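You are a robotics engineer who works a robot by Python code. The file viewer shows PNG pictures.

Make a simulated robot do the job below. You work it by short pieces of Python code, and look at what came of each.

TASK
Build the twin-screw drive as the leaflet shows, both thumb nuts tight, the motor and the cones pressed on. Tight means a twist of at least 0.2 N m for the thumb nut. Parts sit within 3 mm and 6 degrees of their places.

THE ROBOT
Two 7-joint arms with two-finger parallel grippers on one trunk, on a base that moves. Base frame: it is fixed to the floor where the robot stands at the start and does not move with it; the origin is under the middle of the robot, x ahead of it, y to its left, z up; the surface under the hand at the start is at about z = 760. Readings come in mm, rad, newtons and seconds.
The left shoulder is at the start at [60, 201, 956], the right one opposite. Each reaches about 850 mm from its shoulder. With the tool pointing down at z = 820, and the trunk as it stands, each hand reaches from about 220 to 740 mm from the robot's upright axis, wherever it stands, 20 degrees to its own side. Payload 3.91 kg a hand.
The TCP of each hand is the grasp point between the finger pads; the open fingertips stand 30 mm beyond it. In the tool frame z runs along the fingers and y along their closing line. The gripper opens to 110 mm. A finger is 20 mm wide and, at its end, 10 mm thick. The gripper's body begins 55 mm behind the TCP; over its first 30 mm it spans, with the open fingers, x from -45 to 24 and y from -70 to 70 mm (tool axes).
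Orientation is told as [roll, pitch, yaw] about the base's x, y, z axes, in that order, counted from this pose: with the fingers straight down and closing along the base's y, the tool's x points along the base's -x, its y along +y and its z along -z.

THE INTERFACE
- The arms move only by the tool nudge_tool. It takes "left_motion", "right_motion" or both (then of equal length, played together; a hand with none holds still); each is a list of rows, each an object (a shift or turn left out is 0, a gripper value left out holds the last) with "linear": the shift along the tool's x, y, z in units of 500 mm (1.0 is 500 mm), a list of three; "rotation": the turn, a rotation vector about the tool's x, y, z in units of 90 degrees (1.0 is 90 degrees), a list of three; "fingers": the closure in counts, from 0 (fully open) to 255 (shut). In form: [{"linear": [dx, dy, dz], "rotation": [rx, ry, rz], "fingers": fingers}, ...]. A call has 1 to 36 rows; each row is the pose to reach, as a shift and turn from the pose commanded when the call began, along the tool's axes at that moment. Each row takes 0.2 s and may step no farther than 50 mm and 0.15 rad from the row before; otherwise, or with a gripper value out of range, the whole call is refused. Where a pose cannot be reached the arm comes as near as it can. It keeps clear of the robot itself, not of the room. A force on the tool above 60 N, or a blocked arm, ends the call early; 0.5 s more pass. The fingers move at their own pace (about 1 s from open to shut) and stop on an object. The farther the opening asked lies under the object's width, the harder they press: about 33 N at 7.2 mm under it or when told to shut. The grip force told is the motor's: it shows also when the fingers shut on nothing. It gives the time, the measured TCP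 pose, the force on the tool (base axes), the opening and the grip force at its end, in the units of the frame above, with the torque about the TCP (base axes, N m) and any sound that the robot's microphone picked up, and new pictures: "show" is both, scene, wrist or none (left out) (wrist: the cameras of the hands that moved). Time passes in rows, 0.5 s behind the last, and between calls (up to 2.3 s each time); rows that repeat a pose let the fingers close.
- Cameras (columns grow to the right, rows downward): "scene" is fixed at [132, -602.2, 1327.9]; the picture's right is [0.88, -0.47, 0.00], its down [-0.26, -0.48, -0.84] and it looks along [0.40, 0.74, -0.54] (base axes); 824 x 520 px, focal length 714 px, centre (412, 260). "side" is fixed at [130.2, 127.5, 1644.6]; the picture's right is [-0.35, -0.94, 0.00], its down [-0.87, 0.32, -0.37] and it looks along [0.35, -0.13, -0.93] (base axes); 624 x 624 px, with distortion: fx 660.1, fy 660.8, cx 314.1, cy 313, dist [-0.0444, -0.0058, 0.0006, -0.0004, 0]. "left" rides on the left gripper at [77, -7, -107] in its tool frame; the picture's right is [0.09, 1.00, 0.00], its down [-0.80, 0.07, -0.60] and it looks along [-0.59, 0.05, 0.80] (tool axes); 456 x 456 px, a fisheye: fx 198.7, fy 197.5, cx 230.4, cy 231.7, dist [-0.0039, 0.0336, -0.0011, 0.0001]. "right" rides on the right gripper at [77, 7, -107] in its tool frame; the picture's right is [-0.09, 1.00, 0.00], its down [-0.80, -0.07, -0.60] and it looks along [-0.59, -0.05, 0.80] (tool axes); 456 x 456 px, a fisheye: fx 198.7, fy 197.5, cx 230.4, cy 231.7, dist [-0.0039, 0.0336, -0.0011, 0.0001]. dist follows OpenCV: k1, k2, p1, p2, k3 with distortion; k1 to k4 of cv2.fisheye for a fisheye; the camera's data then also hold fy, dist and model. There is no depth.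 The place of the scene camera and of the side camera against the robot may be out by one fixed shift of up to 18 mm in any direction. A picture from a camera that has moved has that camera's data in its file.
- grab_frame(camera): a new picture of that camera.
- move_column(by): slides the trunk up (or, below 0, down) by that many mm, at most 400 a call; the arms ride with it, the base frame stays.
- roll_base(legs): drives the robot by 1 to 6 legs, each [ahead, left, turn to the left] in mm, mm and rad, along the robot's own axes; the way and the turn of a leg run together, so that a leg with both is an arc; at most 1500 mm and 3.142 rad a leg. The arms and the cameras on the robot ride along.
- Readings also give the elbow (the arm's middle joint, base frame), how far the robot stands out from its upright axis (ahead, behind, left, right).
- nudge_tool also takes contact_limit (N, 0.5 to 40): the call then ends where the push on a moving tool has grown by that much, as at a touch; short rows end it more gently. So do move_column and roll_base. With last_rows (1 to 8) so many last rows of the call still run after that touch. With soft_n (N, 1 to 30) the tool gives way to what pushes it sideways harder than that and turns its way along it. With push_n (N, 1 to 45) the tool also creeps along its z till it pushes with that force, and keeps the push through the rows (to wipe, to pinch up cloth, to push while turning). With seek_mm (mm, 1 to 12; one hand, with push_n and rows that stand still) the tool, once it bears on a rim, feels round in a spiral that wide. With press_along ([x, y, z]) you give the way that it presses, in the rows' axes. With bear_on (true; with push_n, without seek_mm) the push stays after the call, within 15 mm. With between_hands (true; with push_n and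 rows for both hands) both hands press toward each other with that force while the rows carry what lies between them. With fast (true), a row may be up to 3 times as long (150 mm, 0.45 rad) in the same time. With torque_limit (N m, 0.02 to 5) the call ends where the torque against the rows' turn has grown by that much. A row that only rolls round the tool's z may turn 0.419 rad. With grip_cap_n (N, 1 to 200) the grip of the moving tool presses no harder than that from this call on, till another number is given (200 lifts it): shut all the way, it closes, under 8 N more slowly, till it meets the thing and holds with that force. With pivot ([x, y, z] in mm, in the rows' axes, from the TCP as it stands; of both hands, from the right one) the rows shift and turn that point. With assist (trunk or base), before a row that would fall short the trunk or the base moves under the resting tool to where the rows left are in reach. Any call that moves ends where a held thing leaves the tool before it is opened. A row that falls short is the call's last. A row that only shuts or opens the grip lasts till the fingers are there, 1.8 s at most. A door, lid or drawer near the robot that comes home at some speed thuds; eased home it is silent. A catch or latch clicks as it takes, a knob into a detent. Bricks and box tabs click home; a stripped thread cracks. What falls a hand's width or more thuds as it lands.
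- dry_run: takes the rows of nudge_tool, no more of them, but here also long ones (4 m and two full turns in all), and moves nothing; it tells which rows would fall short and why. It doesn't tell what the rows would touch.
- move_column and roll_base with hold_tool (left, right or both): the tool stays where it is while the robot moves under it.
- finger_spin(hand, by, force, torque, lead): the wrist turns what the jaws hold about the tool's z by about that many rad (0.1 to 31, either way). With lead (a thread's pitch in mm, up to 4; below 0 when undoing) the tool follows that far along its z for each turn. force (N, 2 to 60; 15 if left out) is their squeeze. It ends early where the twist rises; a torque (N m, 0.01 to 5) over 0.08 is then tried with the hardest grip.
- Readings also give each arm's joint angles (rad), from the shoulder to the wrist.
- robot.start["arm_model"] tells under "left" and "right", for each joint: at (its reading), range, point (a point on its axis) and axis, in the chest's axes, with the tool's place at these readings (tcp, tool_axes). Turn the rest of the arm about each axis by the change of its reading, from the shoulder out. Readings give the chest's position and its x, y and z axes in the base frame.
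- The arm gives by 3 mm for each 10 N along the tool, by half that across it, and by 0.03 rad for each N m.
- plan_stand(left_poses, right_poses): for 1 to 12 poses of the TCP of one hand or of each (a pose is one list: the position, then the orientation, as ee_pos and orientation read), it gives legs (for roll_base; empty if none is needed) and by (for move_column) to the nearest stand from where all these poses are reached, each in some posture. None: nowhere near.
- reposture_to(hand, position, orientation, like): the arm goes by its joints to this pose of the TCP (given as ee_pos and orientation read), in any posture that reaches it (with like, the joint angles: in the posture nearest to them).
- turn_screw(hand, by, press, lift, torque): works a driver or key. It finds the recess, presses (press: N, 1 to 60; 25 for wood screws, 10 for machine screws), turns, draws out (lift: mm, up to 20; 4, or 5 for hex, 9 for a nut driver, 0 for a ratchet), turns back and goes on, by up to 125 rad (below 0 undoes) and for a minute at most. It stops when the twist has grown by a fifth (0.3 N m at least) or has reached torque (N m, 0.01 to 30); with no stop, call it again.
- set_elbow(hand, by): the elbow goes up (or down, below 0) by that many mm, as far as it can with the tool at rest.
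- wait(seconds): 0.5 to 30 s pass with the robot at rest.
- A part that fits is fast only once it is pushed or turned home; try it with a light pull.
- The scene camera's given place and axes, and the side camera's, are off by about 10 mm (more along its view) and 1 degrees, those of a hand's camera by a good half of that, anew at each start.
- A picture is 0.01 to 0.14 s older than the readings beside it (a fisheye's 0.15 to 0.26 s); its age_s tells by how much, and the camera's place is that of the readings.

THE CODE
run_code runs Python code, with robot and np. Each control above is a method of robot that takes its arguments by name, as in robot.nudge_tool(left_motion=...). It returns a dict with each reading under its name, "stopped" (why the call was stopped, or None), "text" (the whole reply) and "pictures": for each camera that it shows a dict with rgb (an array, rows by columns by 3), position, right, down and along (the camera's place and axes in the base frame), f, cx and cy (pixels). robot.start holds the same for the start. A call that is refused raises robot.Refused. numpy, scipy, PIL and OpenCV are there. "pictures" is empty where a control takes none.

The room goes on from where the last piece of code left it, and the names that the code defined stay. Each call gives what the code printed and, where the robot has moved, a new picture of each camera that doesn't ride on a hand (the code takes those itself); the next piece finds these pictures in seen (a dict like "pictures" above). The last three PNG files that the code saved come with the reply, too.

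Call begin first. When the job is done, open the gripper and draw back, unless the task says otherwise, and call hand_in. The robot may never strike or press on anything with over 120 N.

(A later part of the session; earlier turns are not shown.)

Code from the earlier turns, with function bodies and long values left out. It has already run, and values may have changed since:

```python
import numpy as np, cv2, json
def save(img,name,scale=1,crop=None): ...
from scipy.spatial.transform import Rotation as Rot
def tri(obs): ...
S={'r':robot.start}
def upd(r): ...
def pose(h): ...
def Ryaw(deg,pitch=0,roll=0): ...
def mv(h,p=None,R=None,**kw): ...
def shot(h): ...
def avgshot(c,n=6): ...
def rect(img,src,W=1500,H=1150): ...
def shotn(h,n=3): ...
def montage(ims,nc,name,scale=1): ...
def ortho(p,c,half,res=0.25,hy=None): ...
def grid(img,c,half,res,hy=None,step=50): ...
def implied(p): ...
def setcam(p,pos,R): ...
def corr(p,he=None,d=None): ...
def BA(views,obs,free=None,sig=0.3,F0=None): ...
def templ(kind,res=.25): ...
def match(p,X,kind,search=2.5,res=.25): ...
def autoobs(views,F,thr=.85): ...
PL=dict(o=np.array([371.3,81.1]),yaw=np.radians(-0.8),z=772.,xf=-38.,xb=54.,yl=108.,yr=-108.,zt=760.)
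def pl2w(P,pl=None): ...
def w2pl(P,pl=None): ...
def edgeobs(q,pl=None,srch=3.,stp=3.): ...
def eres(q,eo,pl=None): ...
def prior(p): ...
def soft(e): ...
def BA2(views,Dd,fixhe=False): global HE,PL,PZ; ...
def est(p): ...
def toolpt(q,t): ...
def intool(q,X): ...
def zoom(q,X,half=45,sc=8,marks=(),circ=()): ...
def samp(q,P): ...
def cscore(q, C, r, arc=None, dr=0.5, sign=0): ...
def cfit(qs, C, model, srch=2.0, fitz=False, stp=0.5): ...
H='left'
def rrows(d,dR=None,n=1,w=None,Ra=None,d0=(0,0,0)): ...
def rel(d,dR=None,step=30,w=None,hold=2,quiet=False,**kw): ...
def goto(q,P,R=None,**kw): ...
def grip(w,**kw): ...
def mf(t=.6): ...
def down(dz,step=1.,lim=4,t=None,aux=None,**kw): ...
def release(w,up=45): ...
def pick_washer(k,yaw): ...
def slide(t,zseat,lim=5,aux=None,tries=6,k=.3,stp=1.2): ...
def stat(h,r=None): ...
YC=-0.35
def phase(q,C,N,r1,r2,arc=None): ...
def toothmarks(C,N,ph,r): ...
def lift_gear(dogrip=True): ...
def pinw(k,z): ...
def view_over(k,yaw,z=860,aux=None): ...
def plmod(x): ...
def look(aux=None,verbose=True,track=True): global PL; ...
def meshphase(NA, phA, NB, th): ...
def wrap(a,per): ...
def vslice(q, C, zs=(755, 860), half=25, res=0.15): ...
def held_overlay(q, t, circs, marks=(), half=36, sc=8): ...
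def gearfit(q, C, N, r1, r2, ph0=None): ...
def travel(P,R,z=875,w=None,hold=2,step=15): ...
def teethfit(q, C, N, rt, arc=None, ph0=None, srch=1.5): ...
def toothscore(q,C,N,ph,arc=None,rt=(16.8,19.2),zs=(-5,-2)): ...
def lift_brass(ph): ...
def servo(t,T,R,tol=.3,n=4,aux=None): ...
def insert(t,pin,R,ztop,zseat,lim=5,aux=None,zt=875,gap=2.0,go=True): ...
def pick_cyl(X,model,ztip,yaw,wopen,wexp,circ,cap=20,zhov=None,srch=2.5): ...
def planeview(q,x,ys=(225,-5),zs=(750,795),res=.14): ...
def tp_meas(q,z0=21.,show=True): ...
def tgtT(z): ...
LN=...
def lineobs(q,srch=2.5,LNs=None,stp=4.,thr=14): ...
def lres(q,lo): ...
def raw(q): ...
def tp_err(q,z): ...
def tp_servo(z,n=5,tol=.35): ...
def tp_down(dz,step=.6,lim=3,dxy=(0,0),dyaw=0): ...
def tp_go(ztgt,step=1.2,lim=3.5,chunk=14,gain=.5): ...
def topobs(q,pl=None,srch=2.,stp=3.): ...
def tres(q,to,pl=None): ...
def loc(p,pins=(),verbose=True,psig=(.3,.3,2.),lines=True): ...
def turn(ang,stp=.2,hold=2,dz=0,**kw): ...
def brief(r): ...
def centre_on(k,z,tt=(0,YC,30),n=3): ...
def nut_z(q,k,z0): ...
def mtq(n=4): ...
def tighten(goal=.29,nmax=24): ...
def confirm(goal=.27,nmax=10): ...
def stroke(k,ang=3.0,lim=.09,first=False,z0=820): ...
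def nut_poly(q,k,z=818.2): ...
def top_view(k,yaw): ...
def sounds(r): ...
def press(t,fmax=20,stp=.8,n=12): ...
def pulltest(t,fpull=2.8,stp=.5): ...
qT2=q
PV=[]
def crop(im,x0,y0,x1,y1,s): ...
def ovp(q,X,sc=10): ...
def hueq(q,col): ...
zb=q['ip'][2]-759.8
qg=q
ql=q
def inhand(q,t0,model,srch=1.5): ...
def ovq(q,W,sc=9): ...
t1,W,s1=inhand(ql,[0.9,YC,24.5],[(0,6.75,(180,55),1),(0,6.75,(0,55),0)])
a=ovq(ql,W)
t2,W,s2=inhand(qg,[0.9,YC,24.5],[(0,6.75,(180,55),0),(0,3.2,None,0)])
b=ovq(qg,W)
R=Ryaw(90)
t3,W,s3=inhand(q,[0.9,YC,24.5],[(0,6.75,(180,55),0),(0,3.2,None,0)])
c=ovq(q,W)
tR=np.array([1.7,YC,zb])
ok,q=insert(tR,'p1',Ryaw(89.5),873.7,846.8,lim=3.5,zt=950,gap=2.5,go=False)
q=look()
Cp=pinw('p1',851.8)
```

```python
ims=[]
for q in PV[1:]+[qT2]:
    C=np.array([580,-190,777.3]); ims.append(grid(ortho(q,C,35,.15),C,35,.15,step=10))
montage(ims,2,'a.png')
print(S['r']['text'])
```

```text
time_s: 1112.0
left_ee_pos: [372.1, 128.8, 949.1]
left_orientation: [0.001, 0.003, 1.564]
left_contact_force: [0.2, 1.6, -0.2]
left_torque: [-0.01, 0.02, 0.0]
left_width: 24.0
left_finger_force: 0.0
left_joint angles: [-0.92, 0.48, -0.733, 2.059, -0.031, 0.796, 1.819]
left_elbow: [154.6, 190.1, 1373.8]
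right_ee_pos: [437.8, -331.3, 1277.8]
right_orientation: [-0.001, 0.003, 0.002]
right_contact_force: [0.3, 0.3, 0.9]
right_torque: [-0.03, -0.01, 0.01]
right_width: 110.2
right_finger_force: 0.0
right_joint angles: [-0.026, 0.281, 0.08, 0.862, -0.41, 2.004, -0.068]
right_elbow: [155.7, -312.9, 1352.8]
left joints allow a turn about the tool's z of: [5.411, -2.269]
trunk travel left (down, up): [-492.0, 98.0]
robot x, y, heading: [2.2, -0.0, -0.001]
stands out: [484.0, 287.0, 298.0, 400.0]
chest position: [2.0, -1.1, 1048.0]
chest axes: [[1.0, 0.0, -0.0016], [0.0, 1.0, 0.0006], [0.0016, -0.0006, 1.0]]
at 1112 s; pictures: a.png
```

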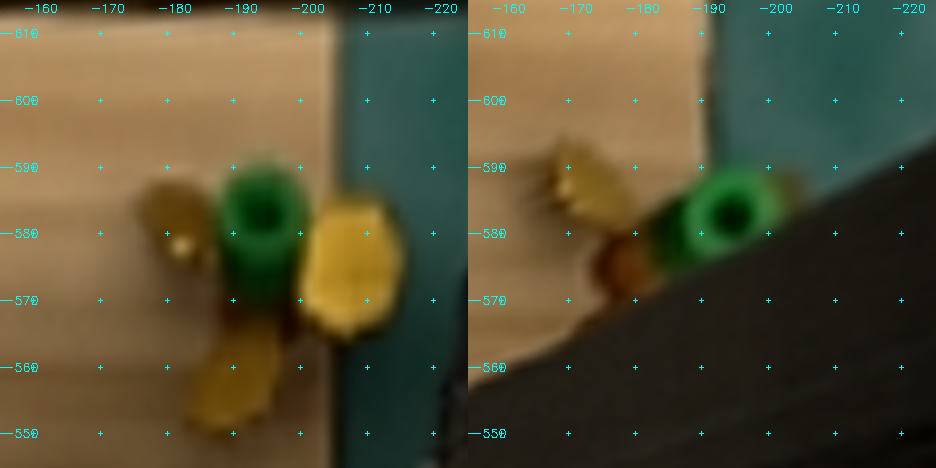

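```python
travel([500,-120,950],Ryaw(-40),z=950,w=28)
def drow(P,R):
    p0,R0_=pose(H); return {'linear':(R0_.T@(np.array(P)-p0)/500).tolist(),'rotation':(Rot.from_matrix(R0_.T@R).as_rotvec()/(np.pi/2)).tolist()}
for yaw in (-90,-40,0):
    r=robot.dry_run(left_motion=[drow([583,-194.5,z],Ryaw(yaw)) for z in (880,830,801)])
    print(yaw,r['text'])
print(robot.plan_stand(left_poses=[[583,-194.5,801,0,0,-1.57],[583,-194.5,860,0,0,-1.57],[370,35,950,0,0,-1.57]])['text'])
```

```text
l 1117.1 [499.2, -121.6, 950.8] [0.001, 0.001, -0.699] F [0.2, 0.0, -0.2] T [0.03, -0.05, 0.01] w 28.0 gf 0.0 
-90 left hand would fall short: row 1, 2, 3 (row 1: joint 4 at its end (1 is at the shoulder); short by 5.0 mm and 0.017 rad; no clear posture reaches the last pose from here; it does with the base 100.0 mm ahead and 0.0 to the left; it does with the tool turned by [-0.192, -0.192, 0.0] rad about the base axes; with assist the robot looks for a place from which the rows are in reach)
-40 left hand would fall short: row 1, 2, 3 (row 1: joint 4 at its end (1 is at the shoulder); short by 7.0 mm and 0.0 rad; no clear posture reaches the last pose from here; it does with the base 100.0 mm ahead and 0.0 to the left; it does with the tool turned by [-0.175, -0.209, 0.0] rad about the base axes; with assist the robot looks for a place from which the rows are in reach)
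0 left hand would fall short: row 1, 2, 3 (row 1: joint 4 at its end (1 is at the shoulder); short by 4.0 mm and 0.017 rad; no clear posture reaches the last pose from here; it does with the base 100.0 mm ahead and 0.0 to the left; it does with the tool turned by [-0.192, -0.192, 0.0] rad about the base axes; with assist the robot looks for a place from which the rows are in reach)
legs: [[150.0, -75.0, 0.0]]
by: 0.0
at 1117 s; pictures: scene, side
```

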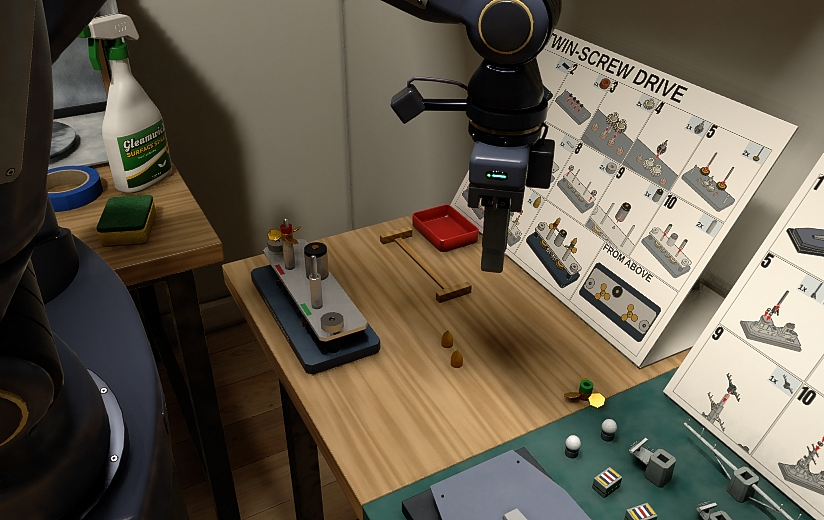

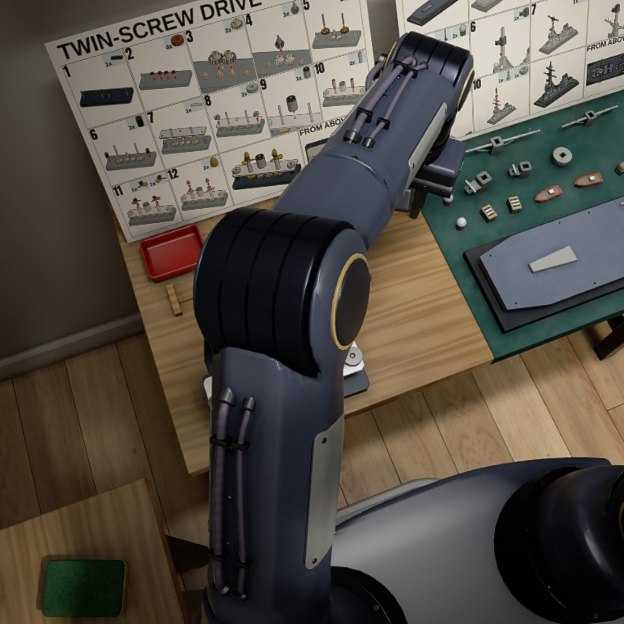

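```python
p=robot.grab_frame(camera='right')['pictures']['right']; save(cv2.resize(p['rgb'],None,fx=2,fy=2),'a.png')
```

```text
at 1117 s; pictures: a.png
```

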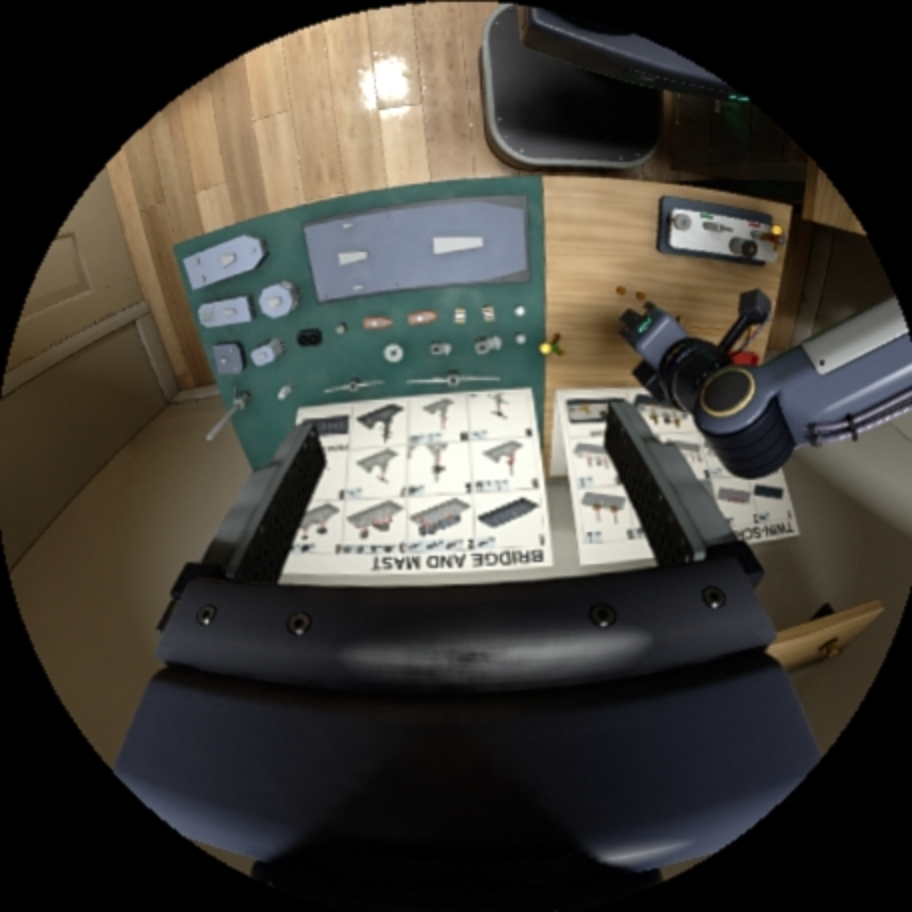

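```python
r=upd(robot.roll_base(legs=[[0,-80,0]])); print(r['stopped'],r['robot x, y, heading'] if 'robot x, y, heading' in r else r['text']); stat(H)
travel([470,-100,950],Ryaw(-90),z=950)
q=look(track=False)
for yaw in (-90,0):
    r=robot.dry_run(left_motion=[drow([583,-194.5,z],Ryaw(yaw)) for z in (880,830,801)])
    print(yaw,r['text'])
```

```text
None [3.8, -79.4, -0.006]
l 1118.5 [499.6, -203.1, 950.1] [0.001, 0.001, -0.699] F [-0.4, 0.0, -0.3] T [-0.03, -0.02, 0.02] w 28.0 gf 0.0 
l 1121.1 [470.5, -101.6, 950.8] [0.001, 0.001, -1.572] F [-0.2, -0.4, 0.3] T [0.0, -0.01, 0.02] w 28.0 gf 0.1 
loc tcp [ 471.36 -101.17  950.25] rpy mrad [    1.21     1.27 -1569.84] dplate [ 0.08 -0.    0.68] sd [0.38 0.78 0.32] {'xf': 25, 'front': 51, 'leaf': 63} rms 0.08 0.00
-90 every row is in reach
0 every row is in reach
at 1121 s; pictures: scene, side
```

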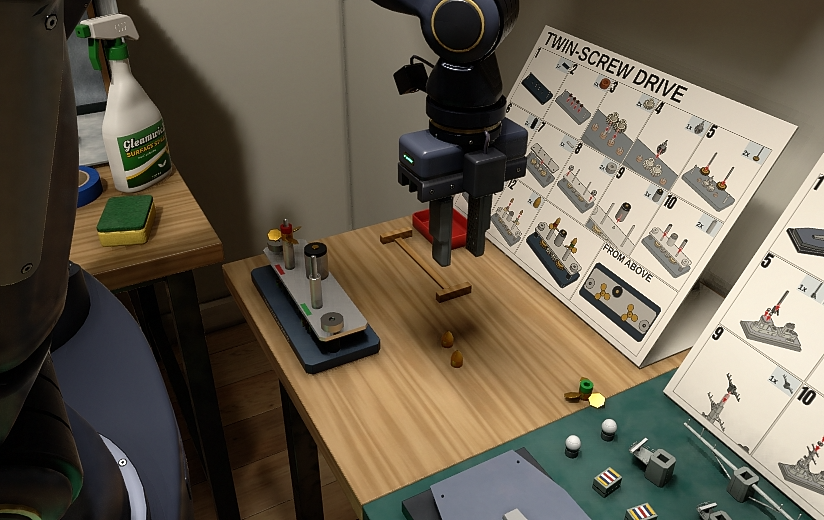

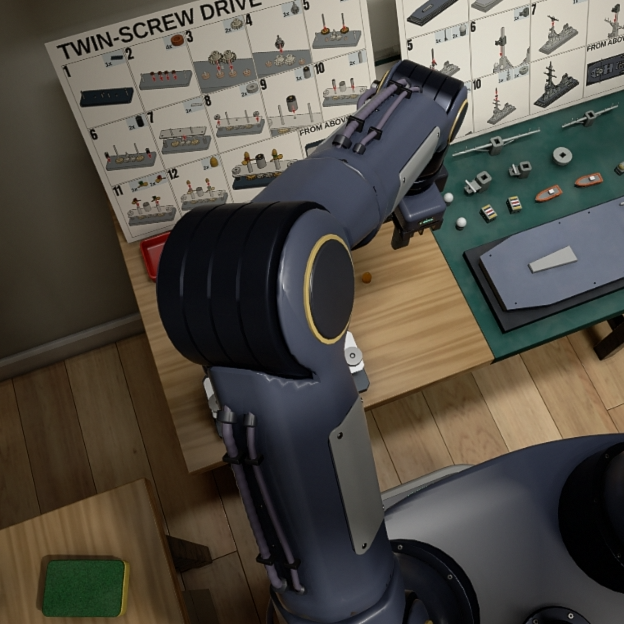

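```python
print(LN)
ps=robot.grab_frame(camera='scene')['pictures']['scene']; pd=robot.grab_frame(camera='side')['pictures']['side']
for a,b in [((640,366),(385,162)),((797,126),(371,-5)),((546,26),(46,43)),((448,216),(127,241))]:
    print(tri([(ps,a),(pd,b)]))
```

```text
{'front': {'ax': 0, 'c': np.float64(311.7674584266661), 'm': np.float64(-0.0038967711850068586), 't': (-190, 232), 't0': 80, 'z': 760.0, 'sg': 1}, 'left': {'ax': 1, 'c': np.float64(242.48399732678521), 'm': np.float64(0.001069379312473447), 't': (315, 650), 't0': 450, 'z': 760.0, 'sg': -1}, 'leaf': {'ax': 0, 'c': np.float64(665.7541363240131), 'm': np.float64(0.010964057054690205), 't': (-170, 110), 't0': 0, 'z': np.float64(765.9512393962912), 'sg': 1}}
(array([ 648.46, -182.48,  788.14]), [array([-0.7,  0.4]), array([-0. , -0.6])])
(array([ 761.06, -189.79, 1040.31]), [array([-23.2,  16.7]), array([  4. , -21.2])])
(array([ 785.39,  220.12, 1054.14]), [array([-1.8,  1.6]), array([-0.2, -3. ])])
(array([646.29, 226.77, 785.46]), [array([ 4. , -2.6]), array([0.8, 5. ])])
at 1121 s; pictures: none, as the robot has not moved
```

```python
XG=np.array([583,-194.5,777.3]); GVw=[]
for yaw in (-90,-20):
    travel([583,-194.5,862],Ryaw(yaw),z=862,w=45); GVw.append(look(track=False))
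ims=[]
for q in GVw:
    X1,sc=cfit(q,XG,[(0,6.75,(180,100),0),(0,3.3,None,0)],srch=2); print(X1,sc); C=X1*[1,1,0]+[0,0,764.8]; q['X']=X1
    ims+=[ovq(q,X1,10),cv2.resize(grid(ortho(q,C,30,.1),C,30,.1,step=10),(600,600))]
montage(ims,2,'a.png')
```

```text
l 1123.0 [582.1, -195.2, 860.3] [0.001, -0.009, -1.572] F [0.0, -0.5, 1.0] T [-0.03, 0.02, 0.0] w 44.8 gf 0.1 
loc tcp [ 583.39 -194.01  860.51] rpy mrad [    0.89    -8.3  -1571.85] dplate [0. 0. 0.] sd [0.8  0.87 0.66] {'leaf': 34} rms 0.00 0.00
l 1126.1 [583.5, -196.4, 860.3] [0.002, 0.001, -0.349] F [-0.4, 0.1, 1.1] T [-0.02, -0.01, -0.02] w 44.8 gf 0.1 
loc tcp [ 583.95 -195.93  861.22] rpy mrad [   1.77    1.27 -348.34] dplate [0. 0. 0.] sd [0.84 0.87 0.62] {'leaf': 62} rms 0.00 0.00
[ 582.4  -194.28  777.3 ] 2.354444980621338
[ 582.82 -193.84  777.3 ] 2.5976633230845136
at 1126 s; pictures: scene, side, a.png
```

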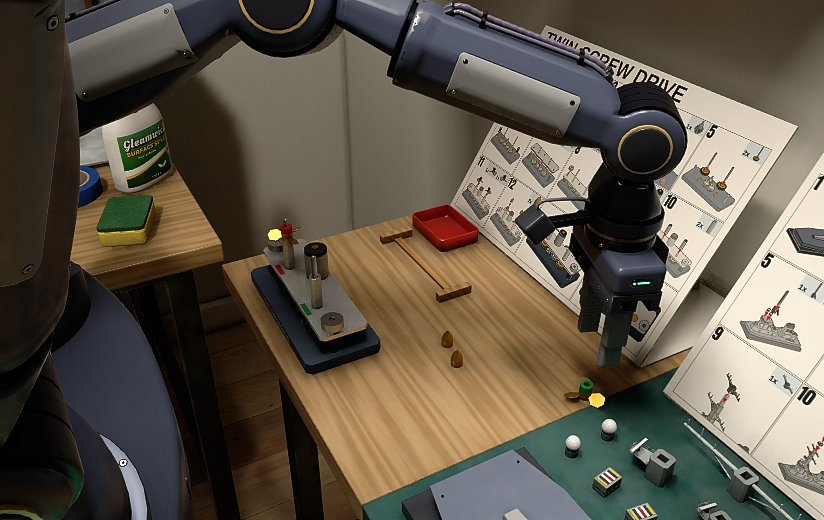

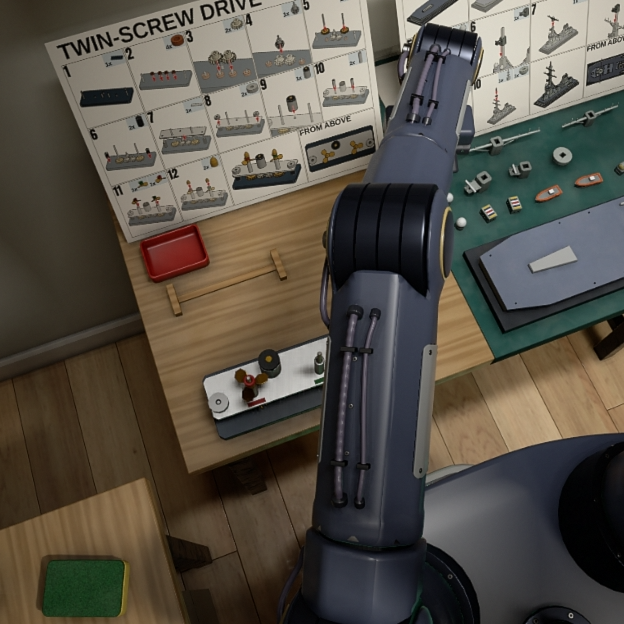

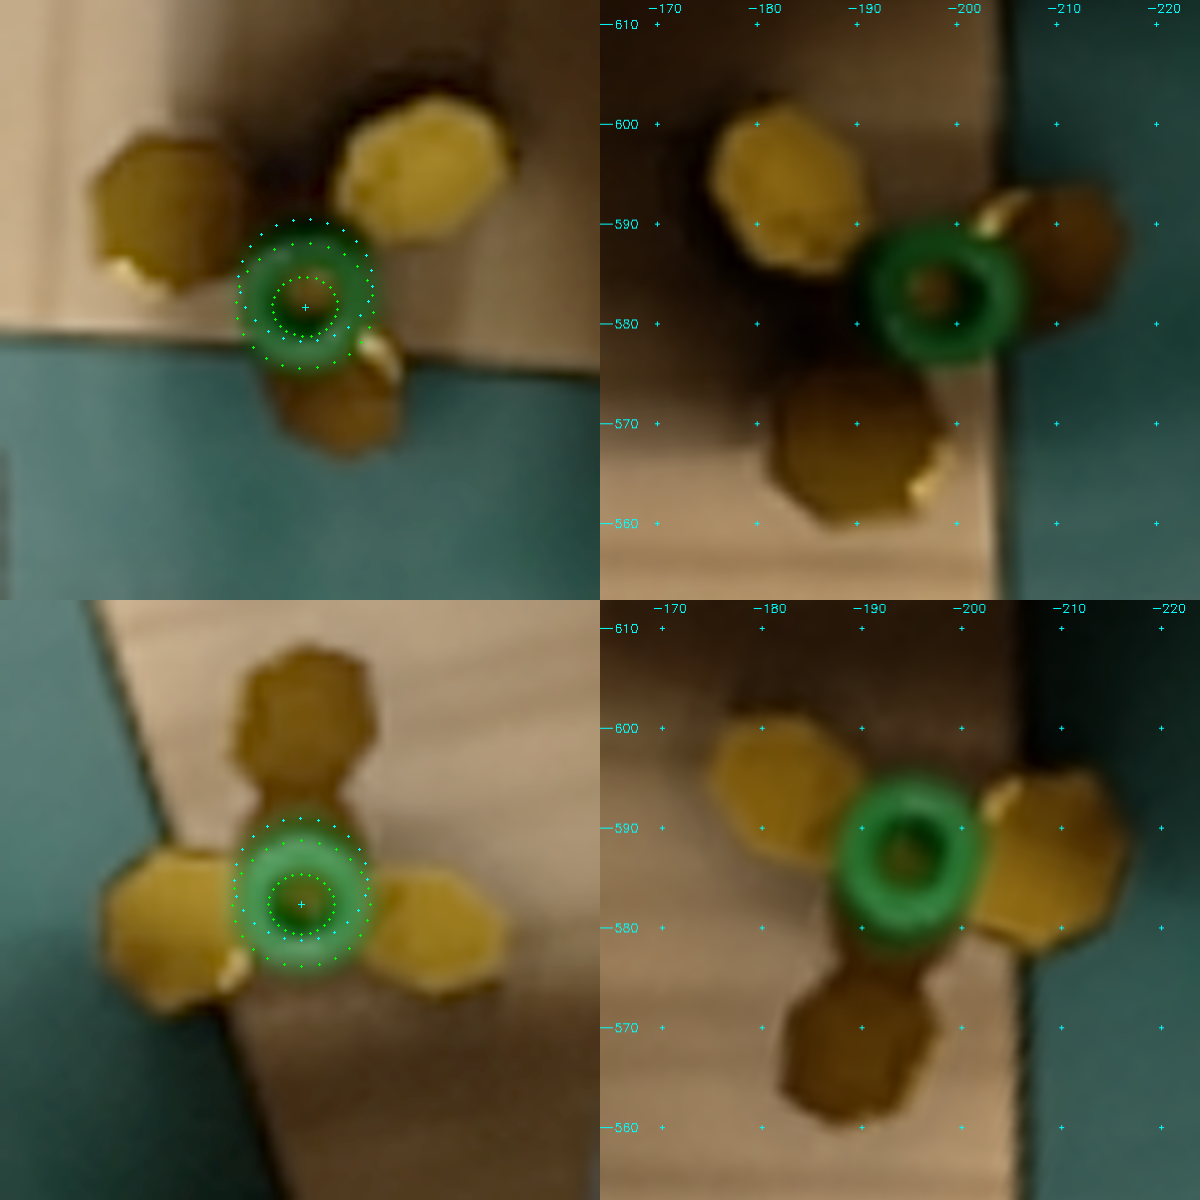

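```python
XG=np.array([582.6,-194.1,777.3]); R=Ryaw(-74)
travel([XG[0],XG[1],822],R,z=862,w=28)
GM_=[(0,6.75,(180,100),0),(0,3.3,None,0)]
q=look(track=False); X1,sc=cfit(q,XG,GM_,srch=1.5); print(X1,sc); a=ovq(q,X1)
if np.linalg.norm(X1-XG)>1.5: X1=XG
r=goto(q,X1*[1,1,0]+[0,0,803]-R@[0,YC,0],R,step=6,contact_limit=2)
q=look(track=False); X2,sc=cfit(q,X1,GM_,srch=1.5); print(X2,intool(q,X2),sc); b=ovq(q,X2)
montage([a,b],2,'b.png')
```

```text
l 1129.2 [582.8, -193.7, 822.5] [-0.002, 0.002, -1.291] F [0.4, 0.0, 0.5] T [0.01, 0.04, 0.0] w 28.0 gf 0.1 
loc tcp [ 583.19 -193.69  822.64] rpy mrad [   -3.72     1.52 -1291.75] dplate [0. 0. 0.] sd [0.82 0.87 0.63] {'leaf': 33} rms 0.00 0.00
[ 582.24 -192.75  777.3 ] 1.8471091588338218
l 1130.6 [581.0, -194.7, 802.7] [-0.002, 0.002, -1.291] F [0.0, -1.1, -0.3] T [0.01, -0.03, -0.03] w 28.0 gf 0.0 
loc tcp [ 581.88 -194.56  802.6 ] rpy mrad [   -3.02     1.77 -1290.68] dplate [0. 0. 0.] sd [0.83 0.87 0.6 ] {'leaf': 30} rms 0.00 0.00
[ 582.8  -193.93  777.3 ] [ 0.3   1.14 25.3 ] 1.7277545928955078
at 1131 s; pictures: scene, side, b.png
```

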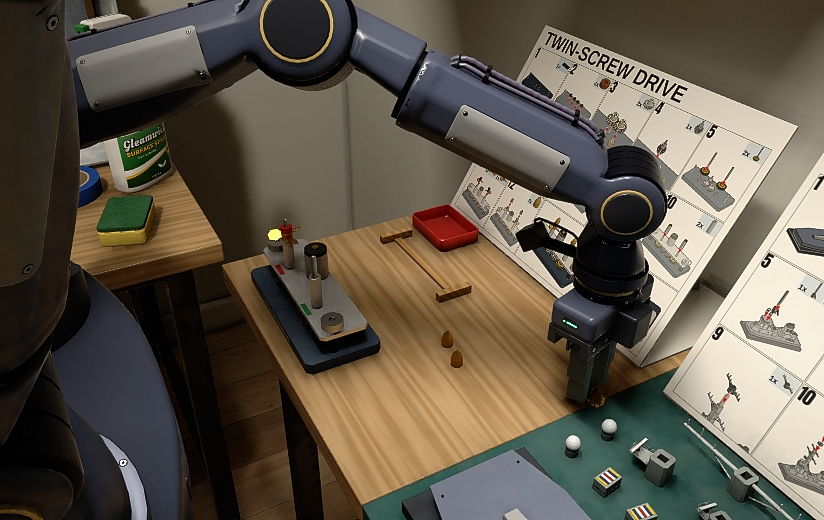

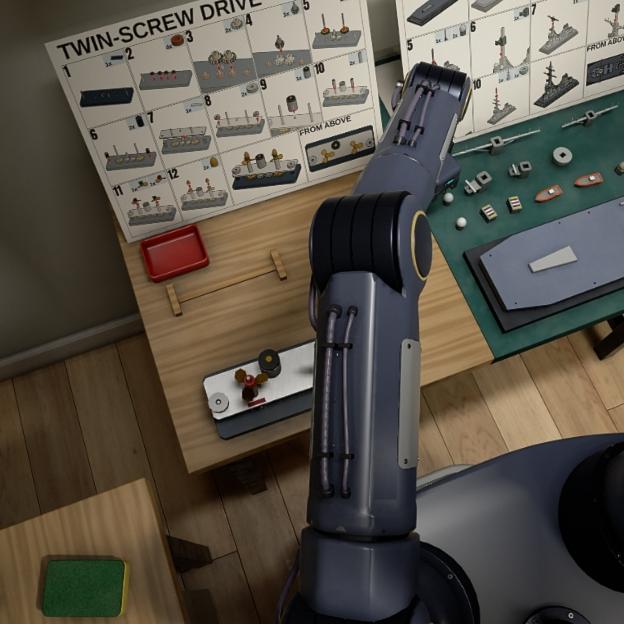

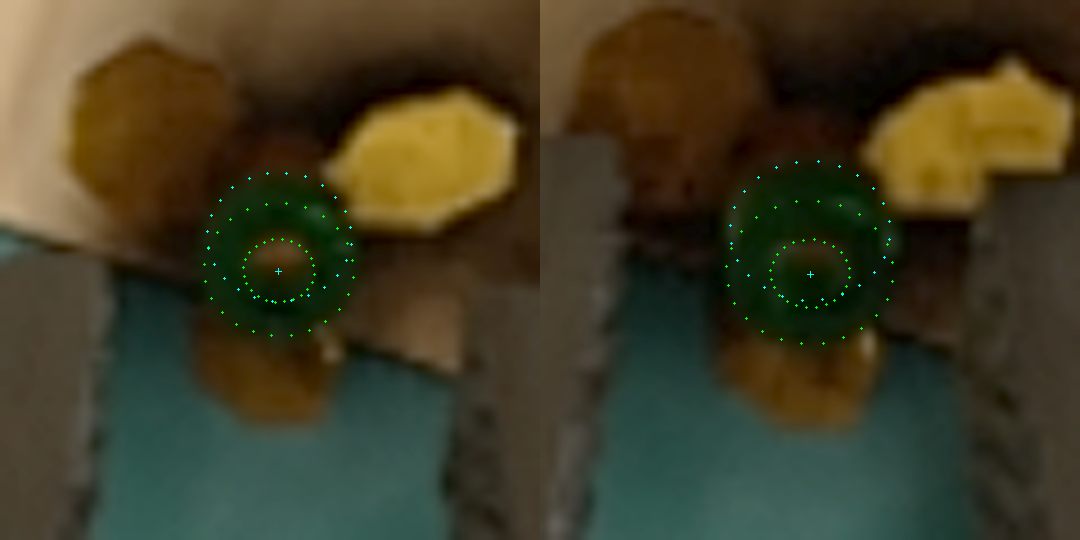

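```python
t=intool(q,X2)
r=rel(q['iR']@[t[0]*.5,(t[1]-YC)*.85,0]+[0,0,-1.],step=1,contact_limit=2)
q=look(track=False); X2,sc=cfit(q,X2,GM_,srch=1.); print(intool(q,X2))
r=grip(0,grip_cap_n=20); q=look(track=False); zb=q['ip'][2]-759.8; print(zb); qg=q
assert abs(r['left_width']-12.9)<1.2
t2,W,s2=inhand(qg,[0.3,YC,zb-17.5],GM_); a=ovq(qg,W); print(t2,s2)
rel([0,0,12],step=6,hold=0,quiet=True); rel([0,0,45],hold=1)
ql=est(shotn(H)); t1,W,s1=inhand(ql,t2,[(0,6.75,(180,55),0),(0,6.75,(0,55),0)]); b=ovq(ql,W); print(t1,s1)
tG=np.array([t2[0],YC,zb]); R=Ryaw(-90)
travel(pinw('p4',873.7)+[0,0,10]-R@tG,R,z=950)
q=look(); t3,W,s3=inhand(q,t2,[(0,6.75,(180,55),0),(0,3.2,None,0)]); c=ovq(q,W); print(t3,s3)
montage([a,b,c,zoom(q,W,30,9)],2,'b.png'); save(cv2.resize(q['rgb'],None,fx=2,fy=2),'a.png')
```

```text
l 1131.6 [583.0, -194.5, 803.1] [-0.002, 0.002, -1.291] F [-0.2, -0.4, 0.4] T [0.02, 0.0, 0.02] w 28.0 gf 0.1 
loc tcp [ 582.77 -194.05  802.46] rpy mrad [   -3.71     1.34 -1291.72] dplate [0. 0. 0.] sd [0.83 0.87 0.61] {'leaf': 30} rms 0.00 0.00
[-0.48  0.38 25.16]
l 1132.9 [583.1, -193.7, 802.8] [-0.001, 0.0, -1.291] F [0.1, -0.2, 0.3] T [0.0, -0.01, 0.0] w 12.4 gf 18.2 
loc tcp [ 583.36 -193.25  802.61] rpy mrad [   -0.52    -0.67 -1290.87] dplate [0. 0. 0.] sd [0.82 0.87 0.61] {'leaf': 30} rms 0.00 0.00
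42.81293914346293
[ 0.11 -0.17 25.31] 1.7947409947713215
l 1134.6 [581.2, -195.1, 861.3] [-0.001, -0.002, -1.289] F [0.8, -0.2, -0.5] T [0.02, -0.04, 0.03] w 12.4 gf 18.2 
[-0.22 -0.35 25.31] 0.8549418052037556
l 1138.5 [369.0, 35.4, 927.0] [0.002, -0.002, -1.574] F [0.5, -0.3, -0.1] T [-0.03, -0.02, -0.01] w 12.4 gf 18.1 
loc tcp [369.55  35.99 926.42] rpy mrad [    0.6     -1.26 -1574.37] dplate [-0.2  -0.02  0.01] sd [0.14 0.24 0.21] {'xf': 42, 'xb': 44, 'yl': 2, 'front': 61, 'leaf': 62, 'tb': 34, 'tl': 9} rms 0.12 0.15
[ 0.17  0.43 25.31] 1.5139886538187661
at 1139 s; pictures: scene, side, b.png, a.png
```

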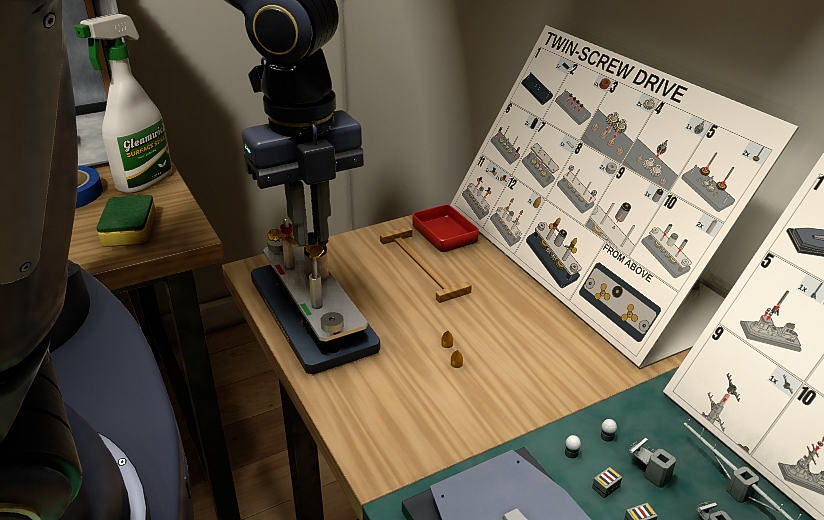

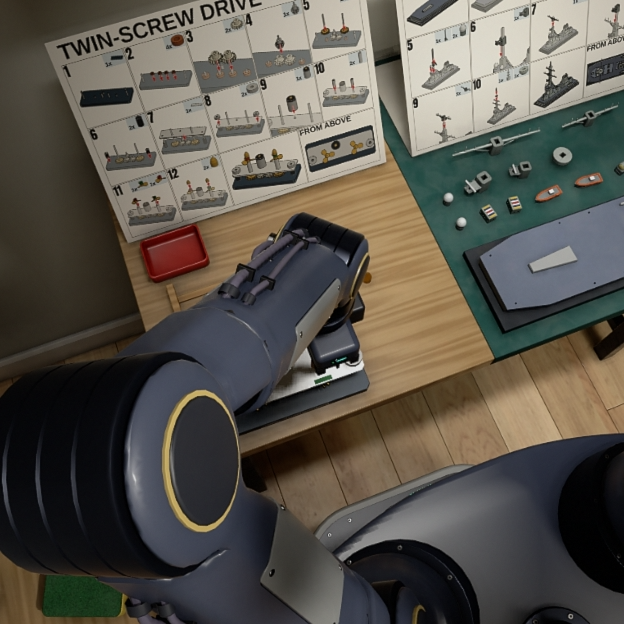

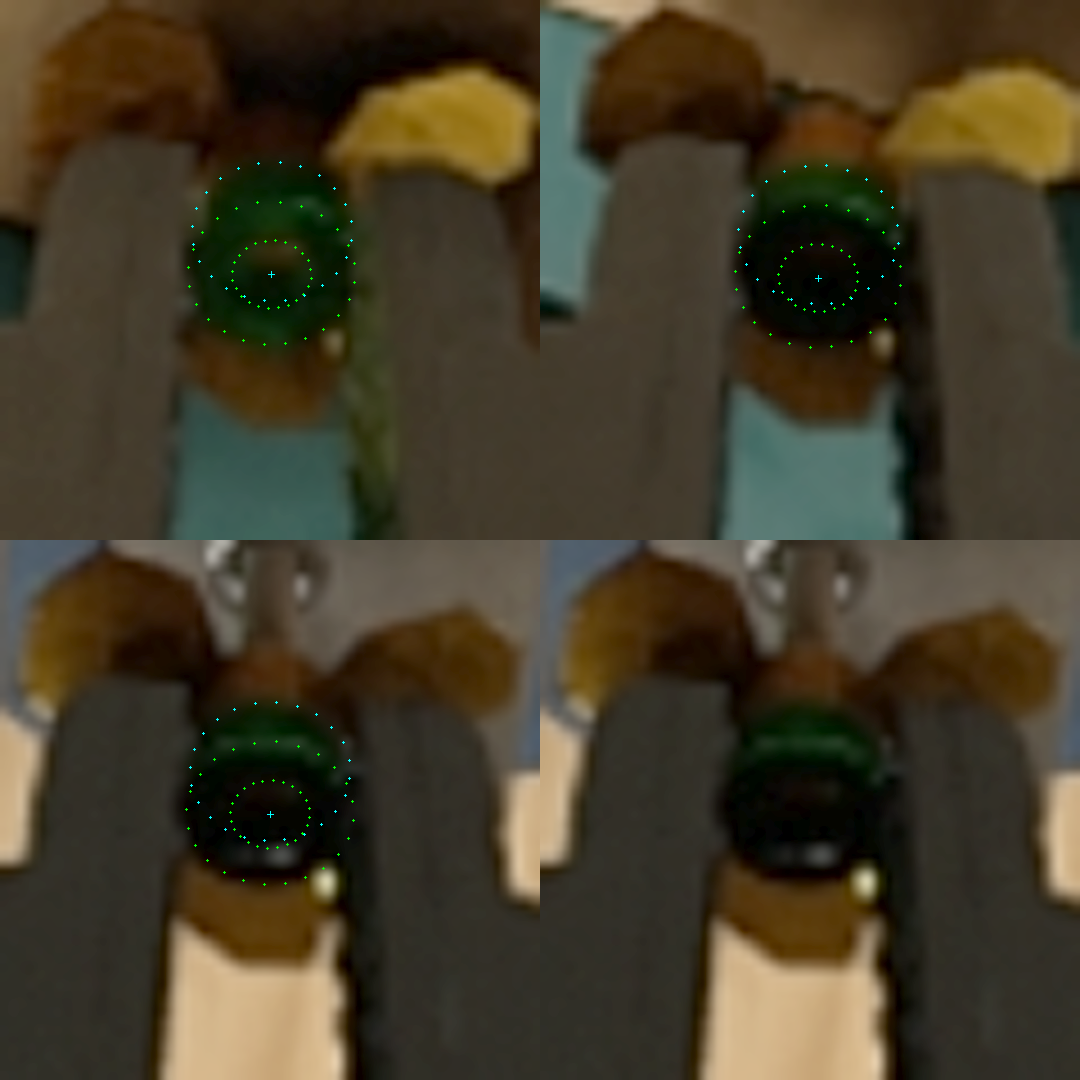

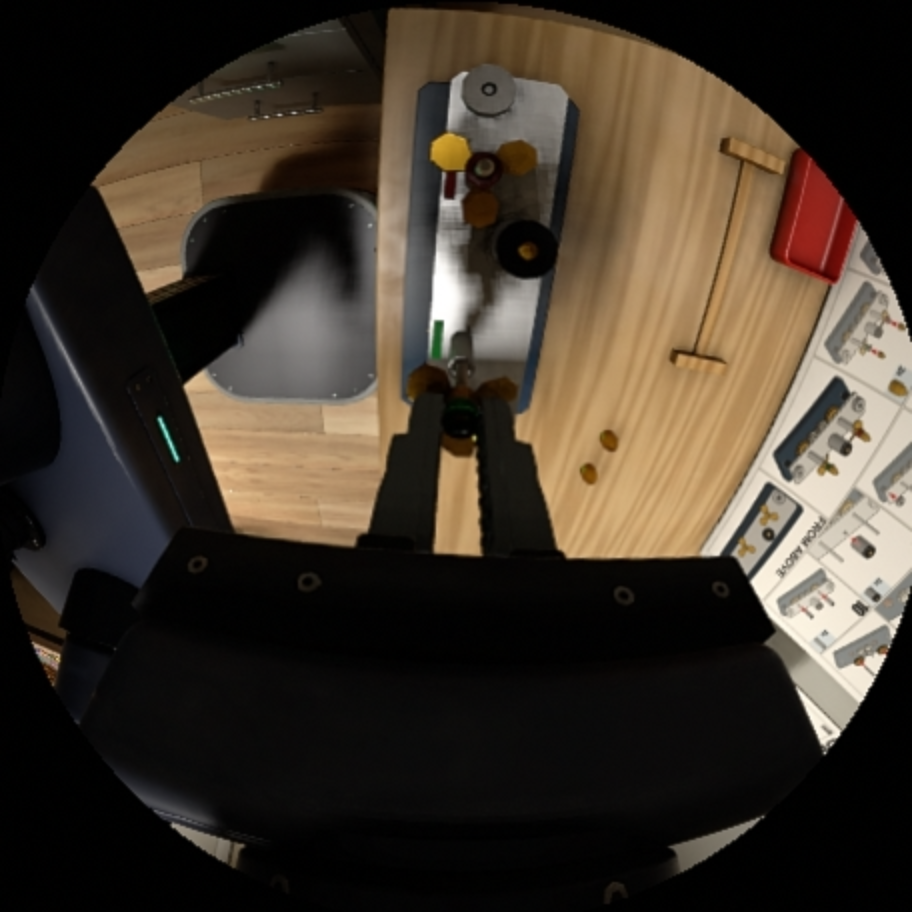

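```python
tG=np.array([0.1,YC,zb])
ok,q=insert(tG,'p4',Ryaw(-90),873.7,846.8,lim=3.5,zt=950,gap=2.5,go=False)
print(ok); save(cv2.resize(q['rgb'],None,fx=2,fy=2),'a.png'); save(zoom(q,toolpt(q,tG),40,8),'b.png')
```

```text
servo err [ 0.57 -0.98 -7.39] rot mrad [1.23 0.64 3.63] sd [0.14 0.24 0.21]
 servo err [ 0.71 -1.06  1.07] rot mrad [0.6  0.19 5.43] sd [0.13 0.24 0.19]
 servo err [0.33 0.39 0.06] rot mrad [-0.38  0.23  4.17] sd [0.12 0.23 0.19]
 servo err [-0.15 -0.89 -0.92] rot mrad [0.75 0.   5.  ] sd [0.13 0.24 0.19]
 ->tcp [369.57  35.35 913.42] F [ 0.4  -0.23 -0.32] T [-0.01, 0.0, 0.01] w 12.4 pt(plate) [ -0.41 -45.67 870.6 ]
 ->tcp [370.38  34.57 909.95] F [-0.03 -0.01 -0.44] T [-0.02, 0.0, 0.0] w 12.4 pt(plate) [  0.32 -46.42 867.14]
 .. [ -0.43 -46.32 850.36] F [-0.08  0.03 -0.41] 
l 1153.1 [370.2, 34.9, 890.3] [0.002, -0.002, -1.576] F [0.5, -0.6, 1.7] T [-0.01, 0.01, -0.01] w 12.4 gf 17.3 stopped in row 4 (left hand): the force on the tool changed by as much as was asked
 .. [ -0.21 -45.94 847.6 ] F [-0.16  0.03  1.98] stopped
True
at 1154 s; pictures: scene, side, a.png, b.png
```

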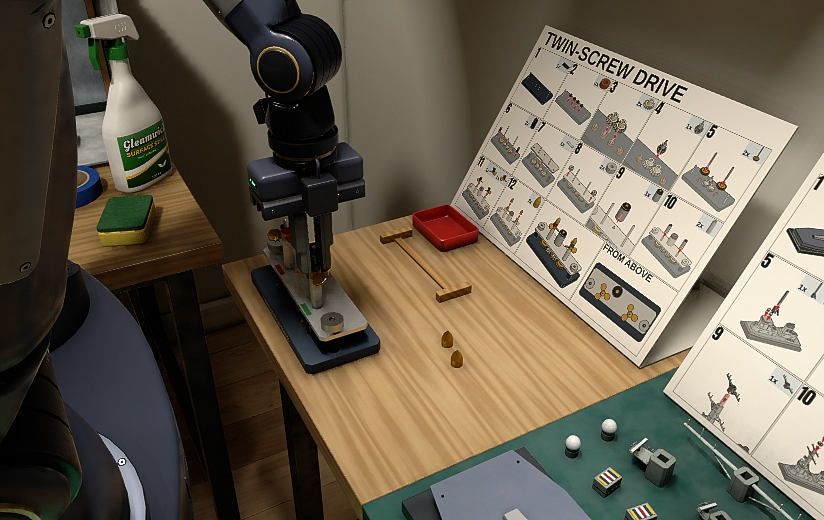

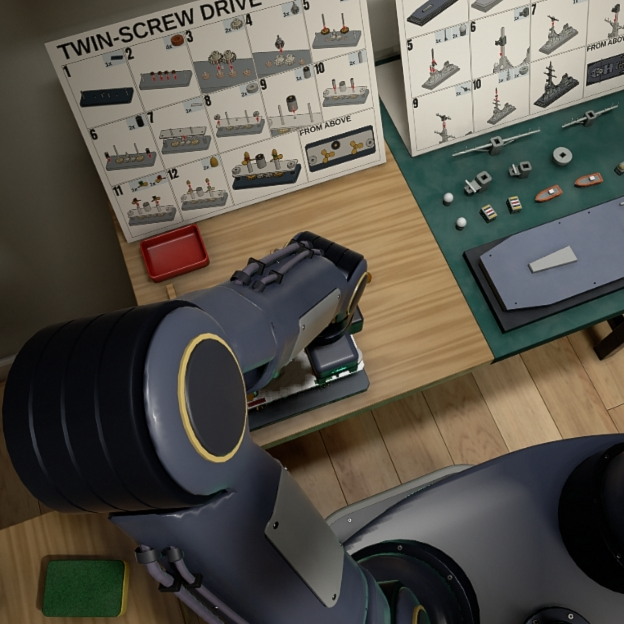

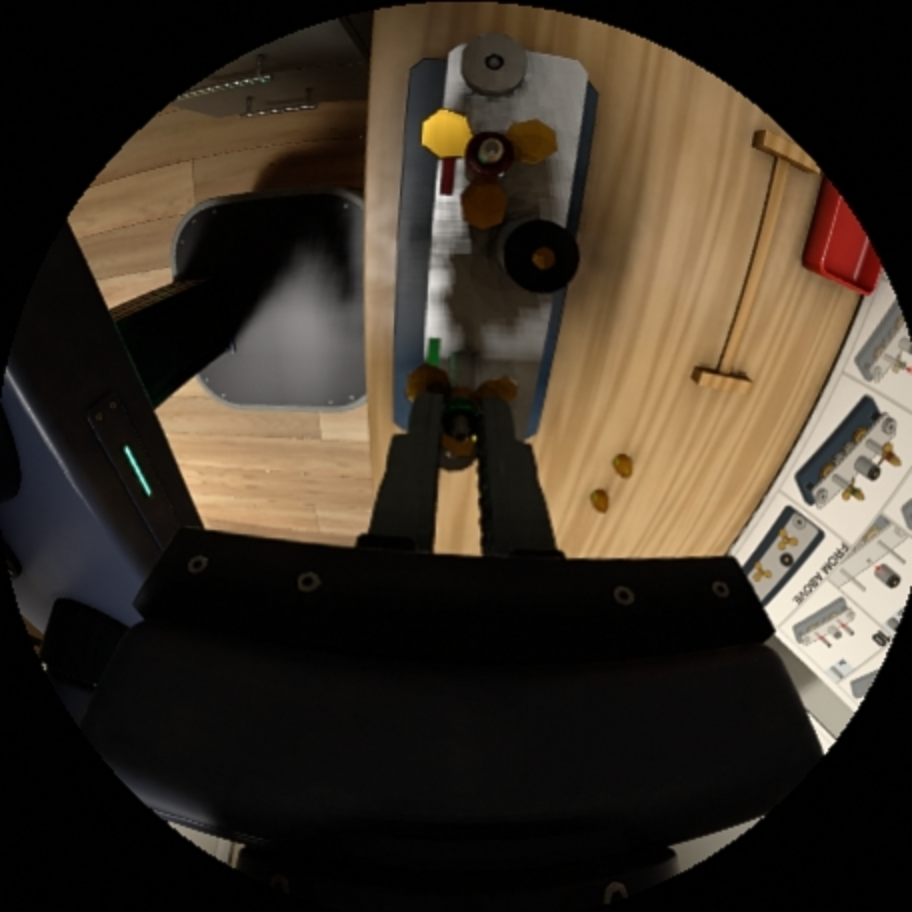

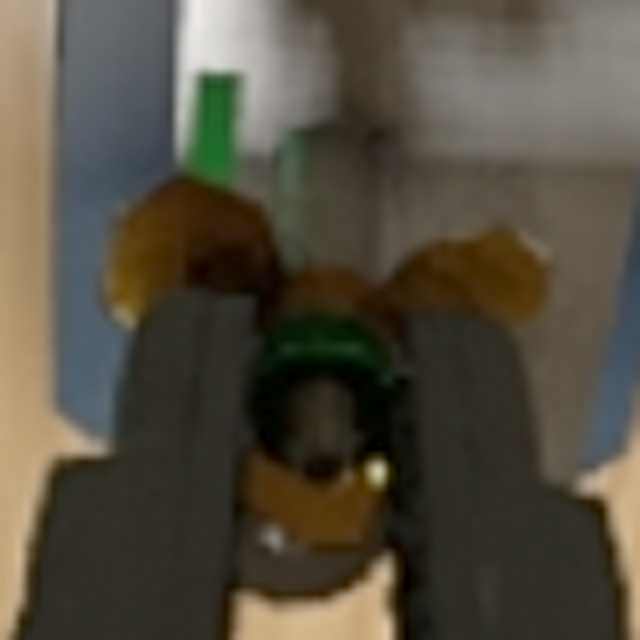

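```python
release(24,65)
q=look(); Cp=pinw('p4',852.3); a=grid(ortho(q,Cp,30,.1),Cp,30,.1,step=10); print(Cp)
travel([490,-140,955],Ryaw(-90),z=955)
r=upd(robot.roll_base(legs=[[0,80,0]])); print(r['stopped'],r['robot x, y, heading']); stat(H)
CV=[]
for P,yaw in (([492,-66,840],-90),([492,-66,840],0),([560,-66,830],180-180),):
    if P[0]>550: break
    travel(P,Ryaw(yaw),z=840,w=45); CV.append(look(track=False))
travel([560,-160,830],Ryaw(-45),z=830) if False else None
ims=[a]
for q in CV: ims.append(cv2.resize(zoom(q,[492,-66,768],45,7),(601,601)))
montage(ims,3,'a.png')
```

```text
l 1155.0 [370.3, 35.0, 890.4] [0.0, 0.0, -1.576] F [0.7, -1.4, -0.3] T [0.01, 0.02, 0.0] w 24.4 gf 0.1 
loc tcp [371.31  34.57 955.95] rpy mrad [    1.2     -0.64 -1575.02] dplate [-0.06  0.03  0.38] sd [0.16 0.23 0.19] {'xf': 37, 'xb': 34, 'yl': 2, 'yr': 2, 'front': 62, 'left': 39, 'leaf': 70, 'tb': 29, 'tl': 10, 'tr': 8} rms 0.18 0.19
[369.74  35.09 852.3 ]
l 1158.8 [490.8, -139.0, 953.7] [0.001, 0.003, -1.574] F [-0.5, -0.6, -0.2] T [-0.03, -0.01, 0.03] w 24.4 gf 0.1 
None [-0.5, 2.4, 0.002]
l 1159.7 [491.2, -52.3, 954.5] [0.0, -0.005, -1.575] F [-0.5, -0.7, 0.1] T [-0.08, 0.0, 0.02] w 24.4 gf 0.0 
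l 1162.1 [493.3, -65.4, 841.2] [-0.005, -0.001, -1.576] F [0.1, 0.6, 0.4] T [0.01, 0.03, 0.01] w 45.4 gf 0.0 
loc tcp [493.34 -65.82 840.52] rpy mrad [   -6.05    -2.26 -1577.3 ] dplate [0.   0.04 0.3 ] sd [0.58 0.34 0.34] {'yr': 6, 'front': 7, 'leaf': 52, 'tr': 6} rms 0.02 0.67
l 1165.7 [491.5, -66.9, 840.6] [0.004, 0.003, -0.005] F [-0.5, 0.0, -0.2] T [0.02, 0.01, -0.01] w 45.4 gf 0.0 
loc tcp [491.97 -67.09 839.05] rpy mrad [ 2.32  2.17 -5.6 ] dplate [ 0.05 -0.    0.35] sd [0.14 0.72 0.47] {'xb': 59, 'left': 29} rms 0.09 0.00
at 1166 s; pictures: scene, side, a.png
```

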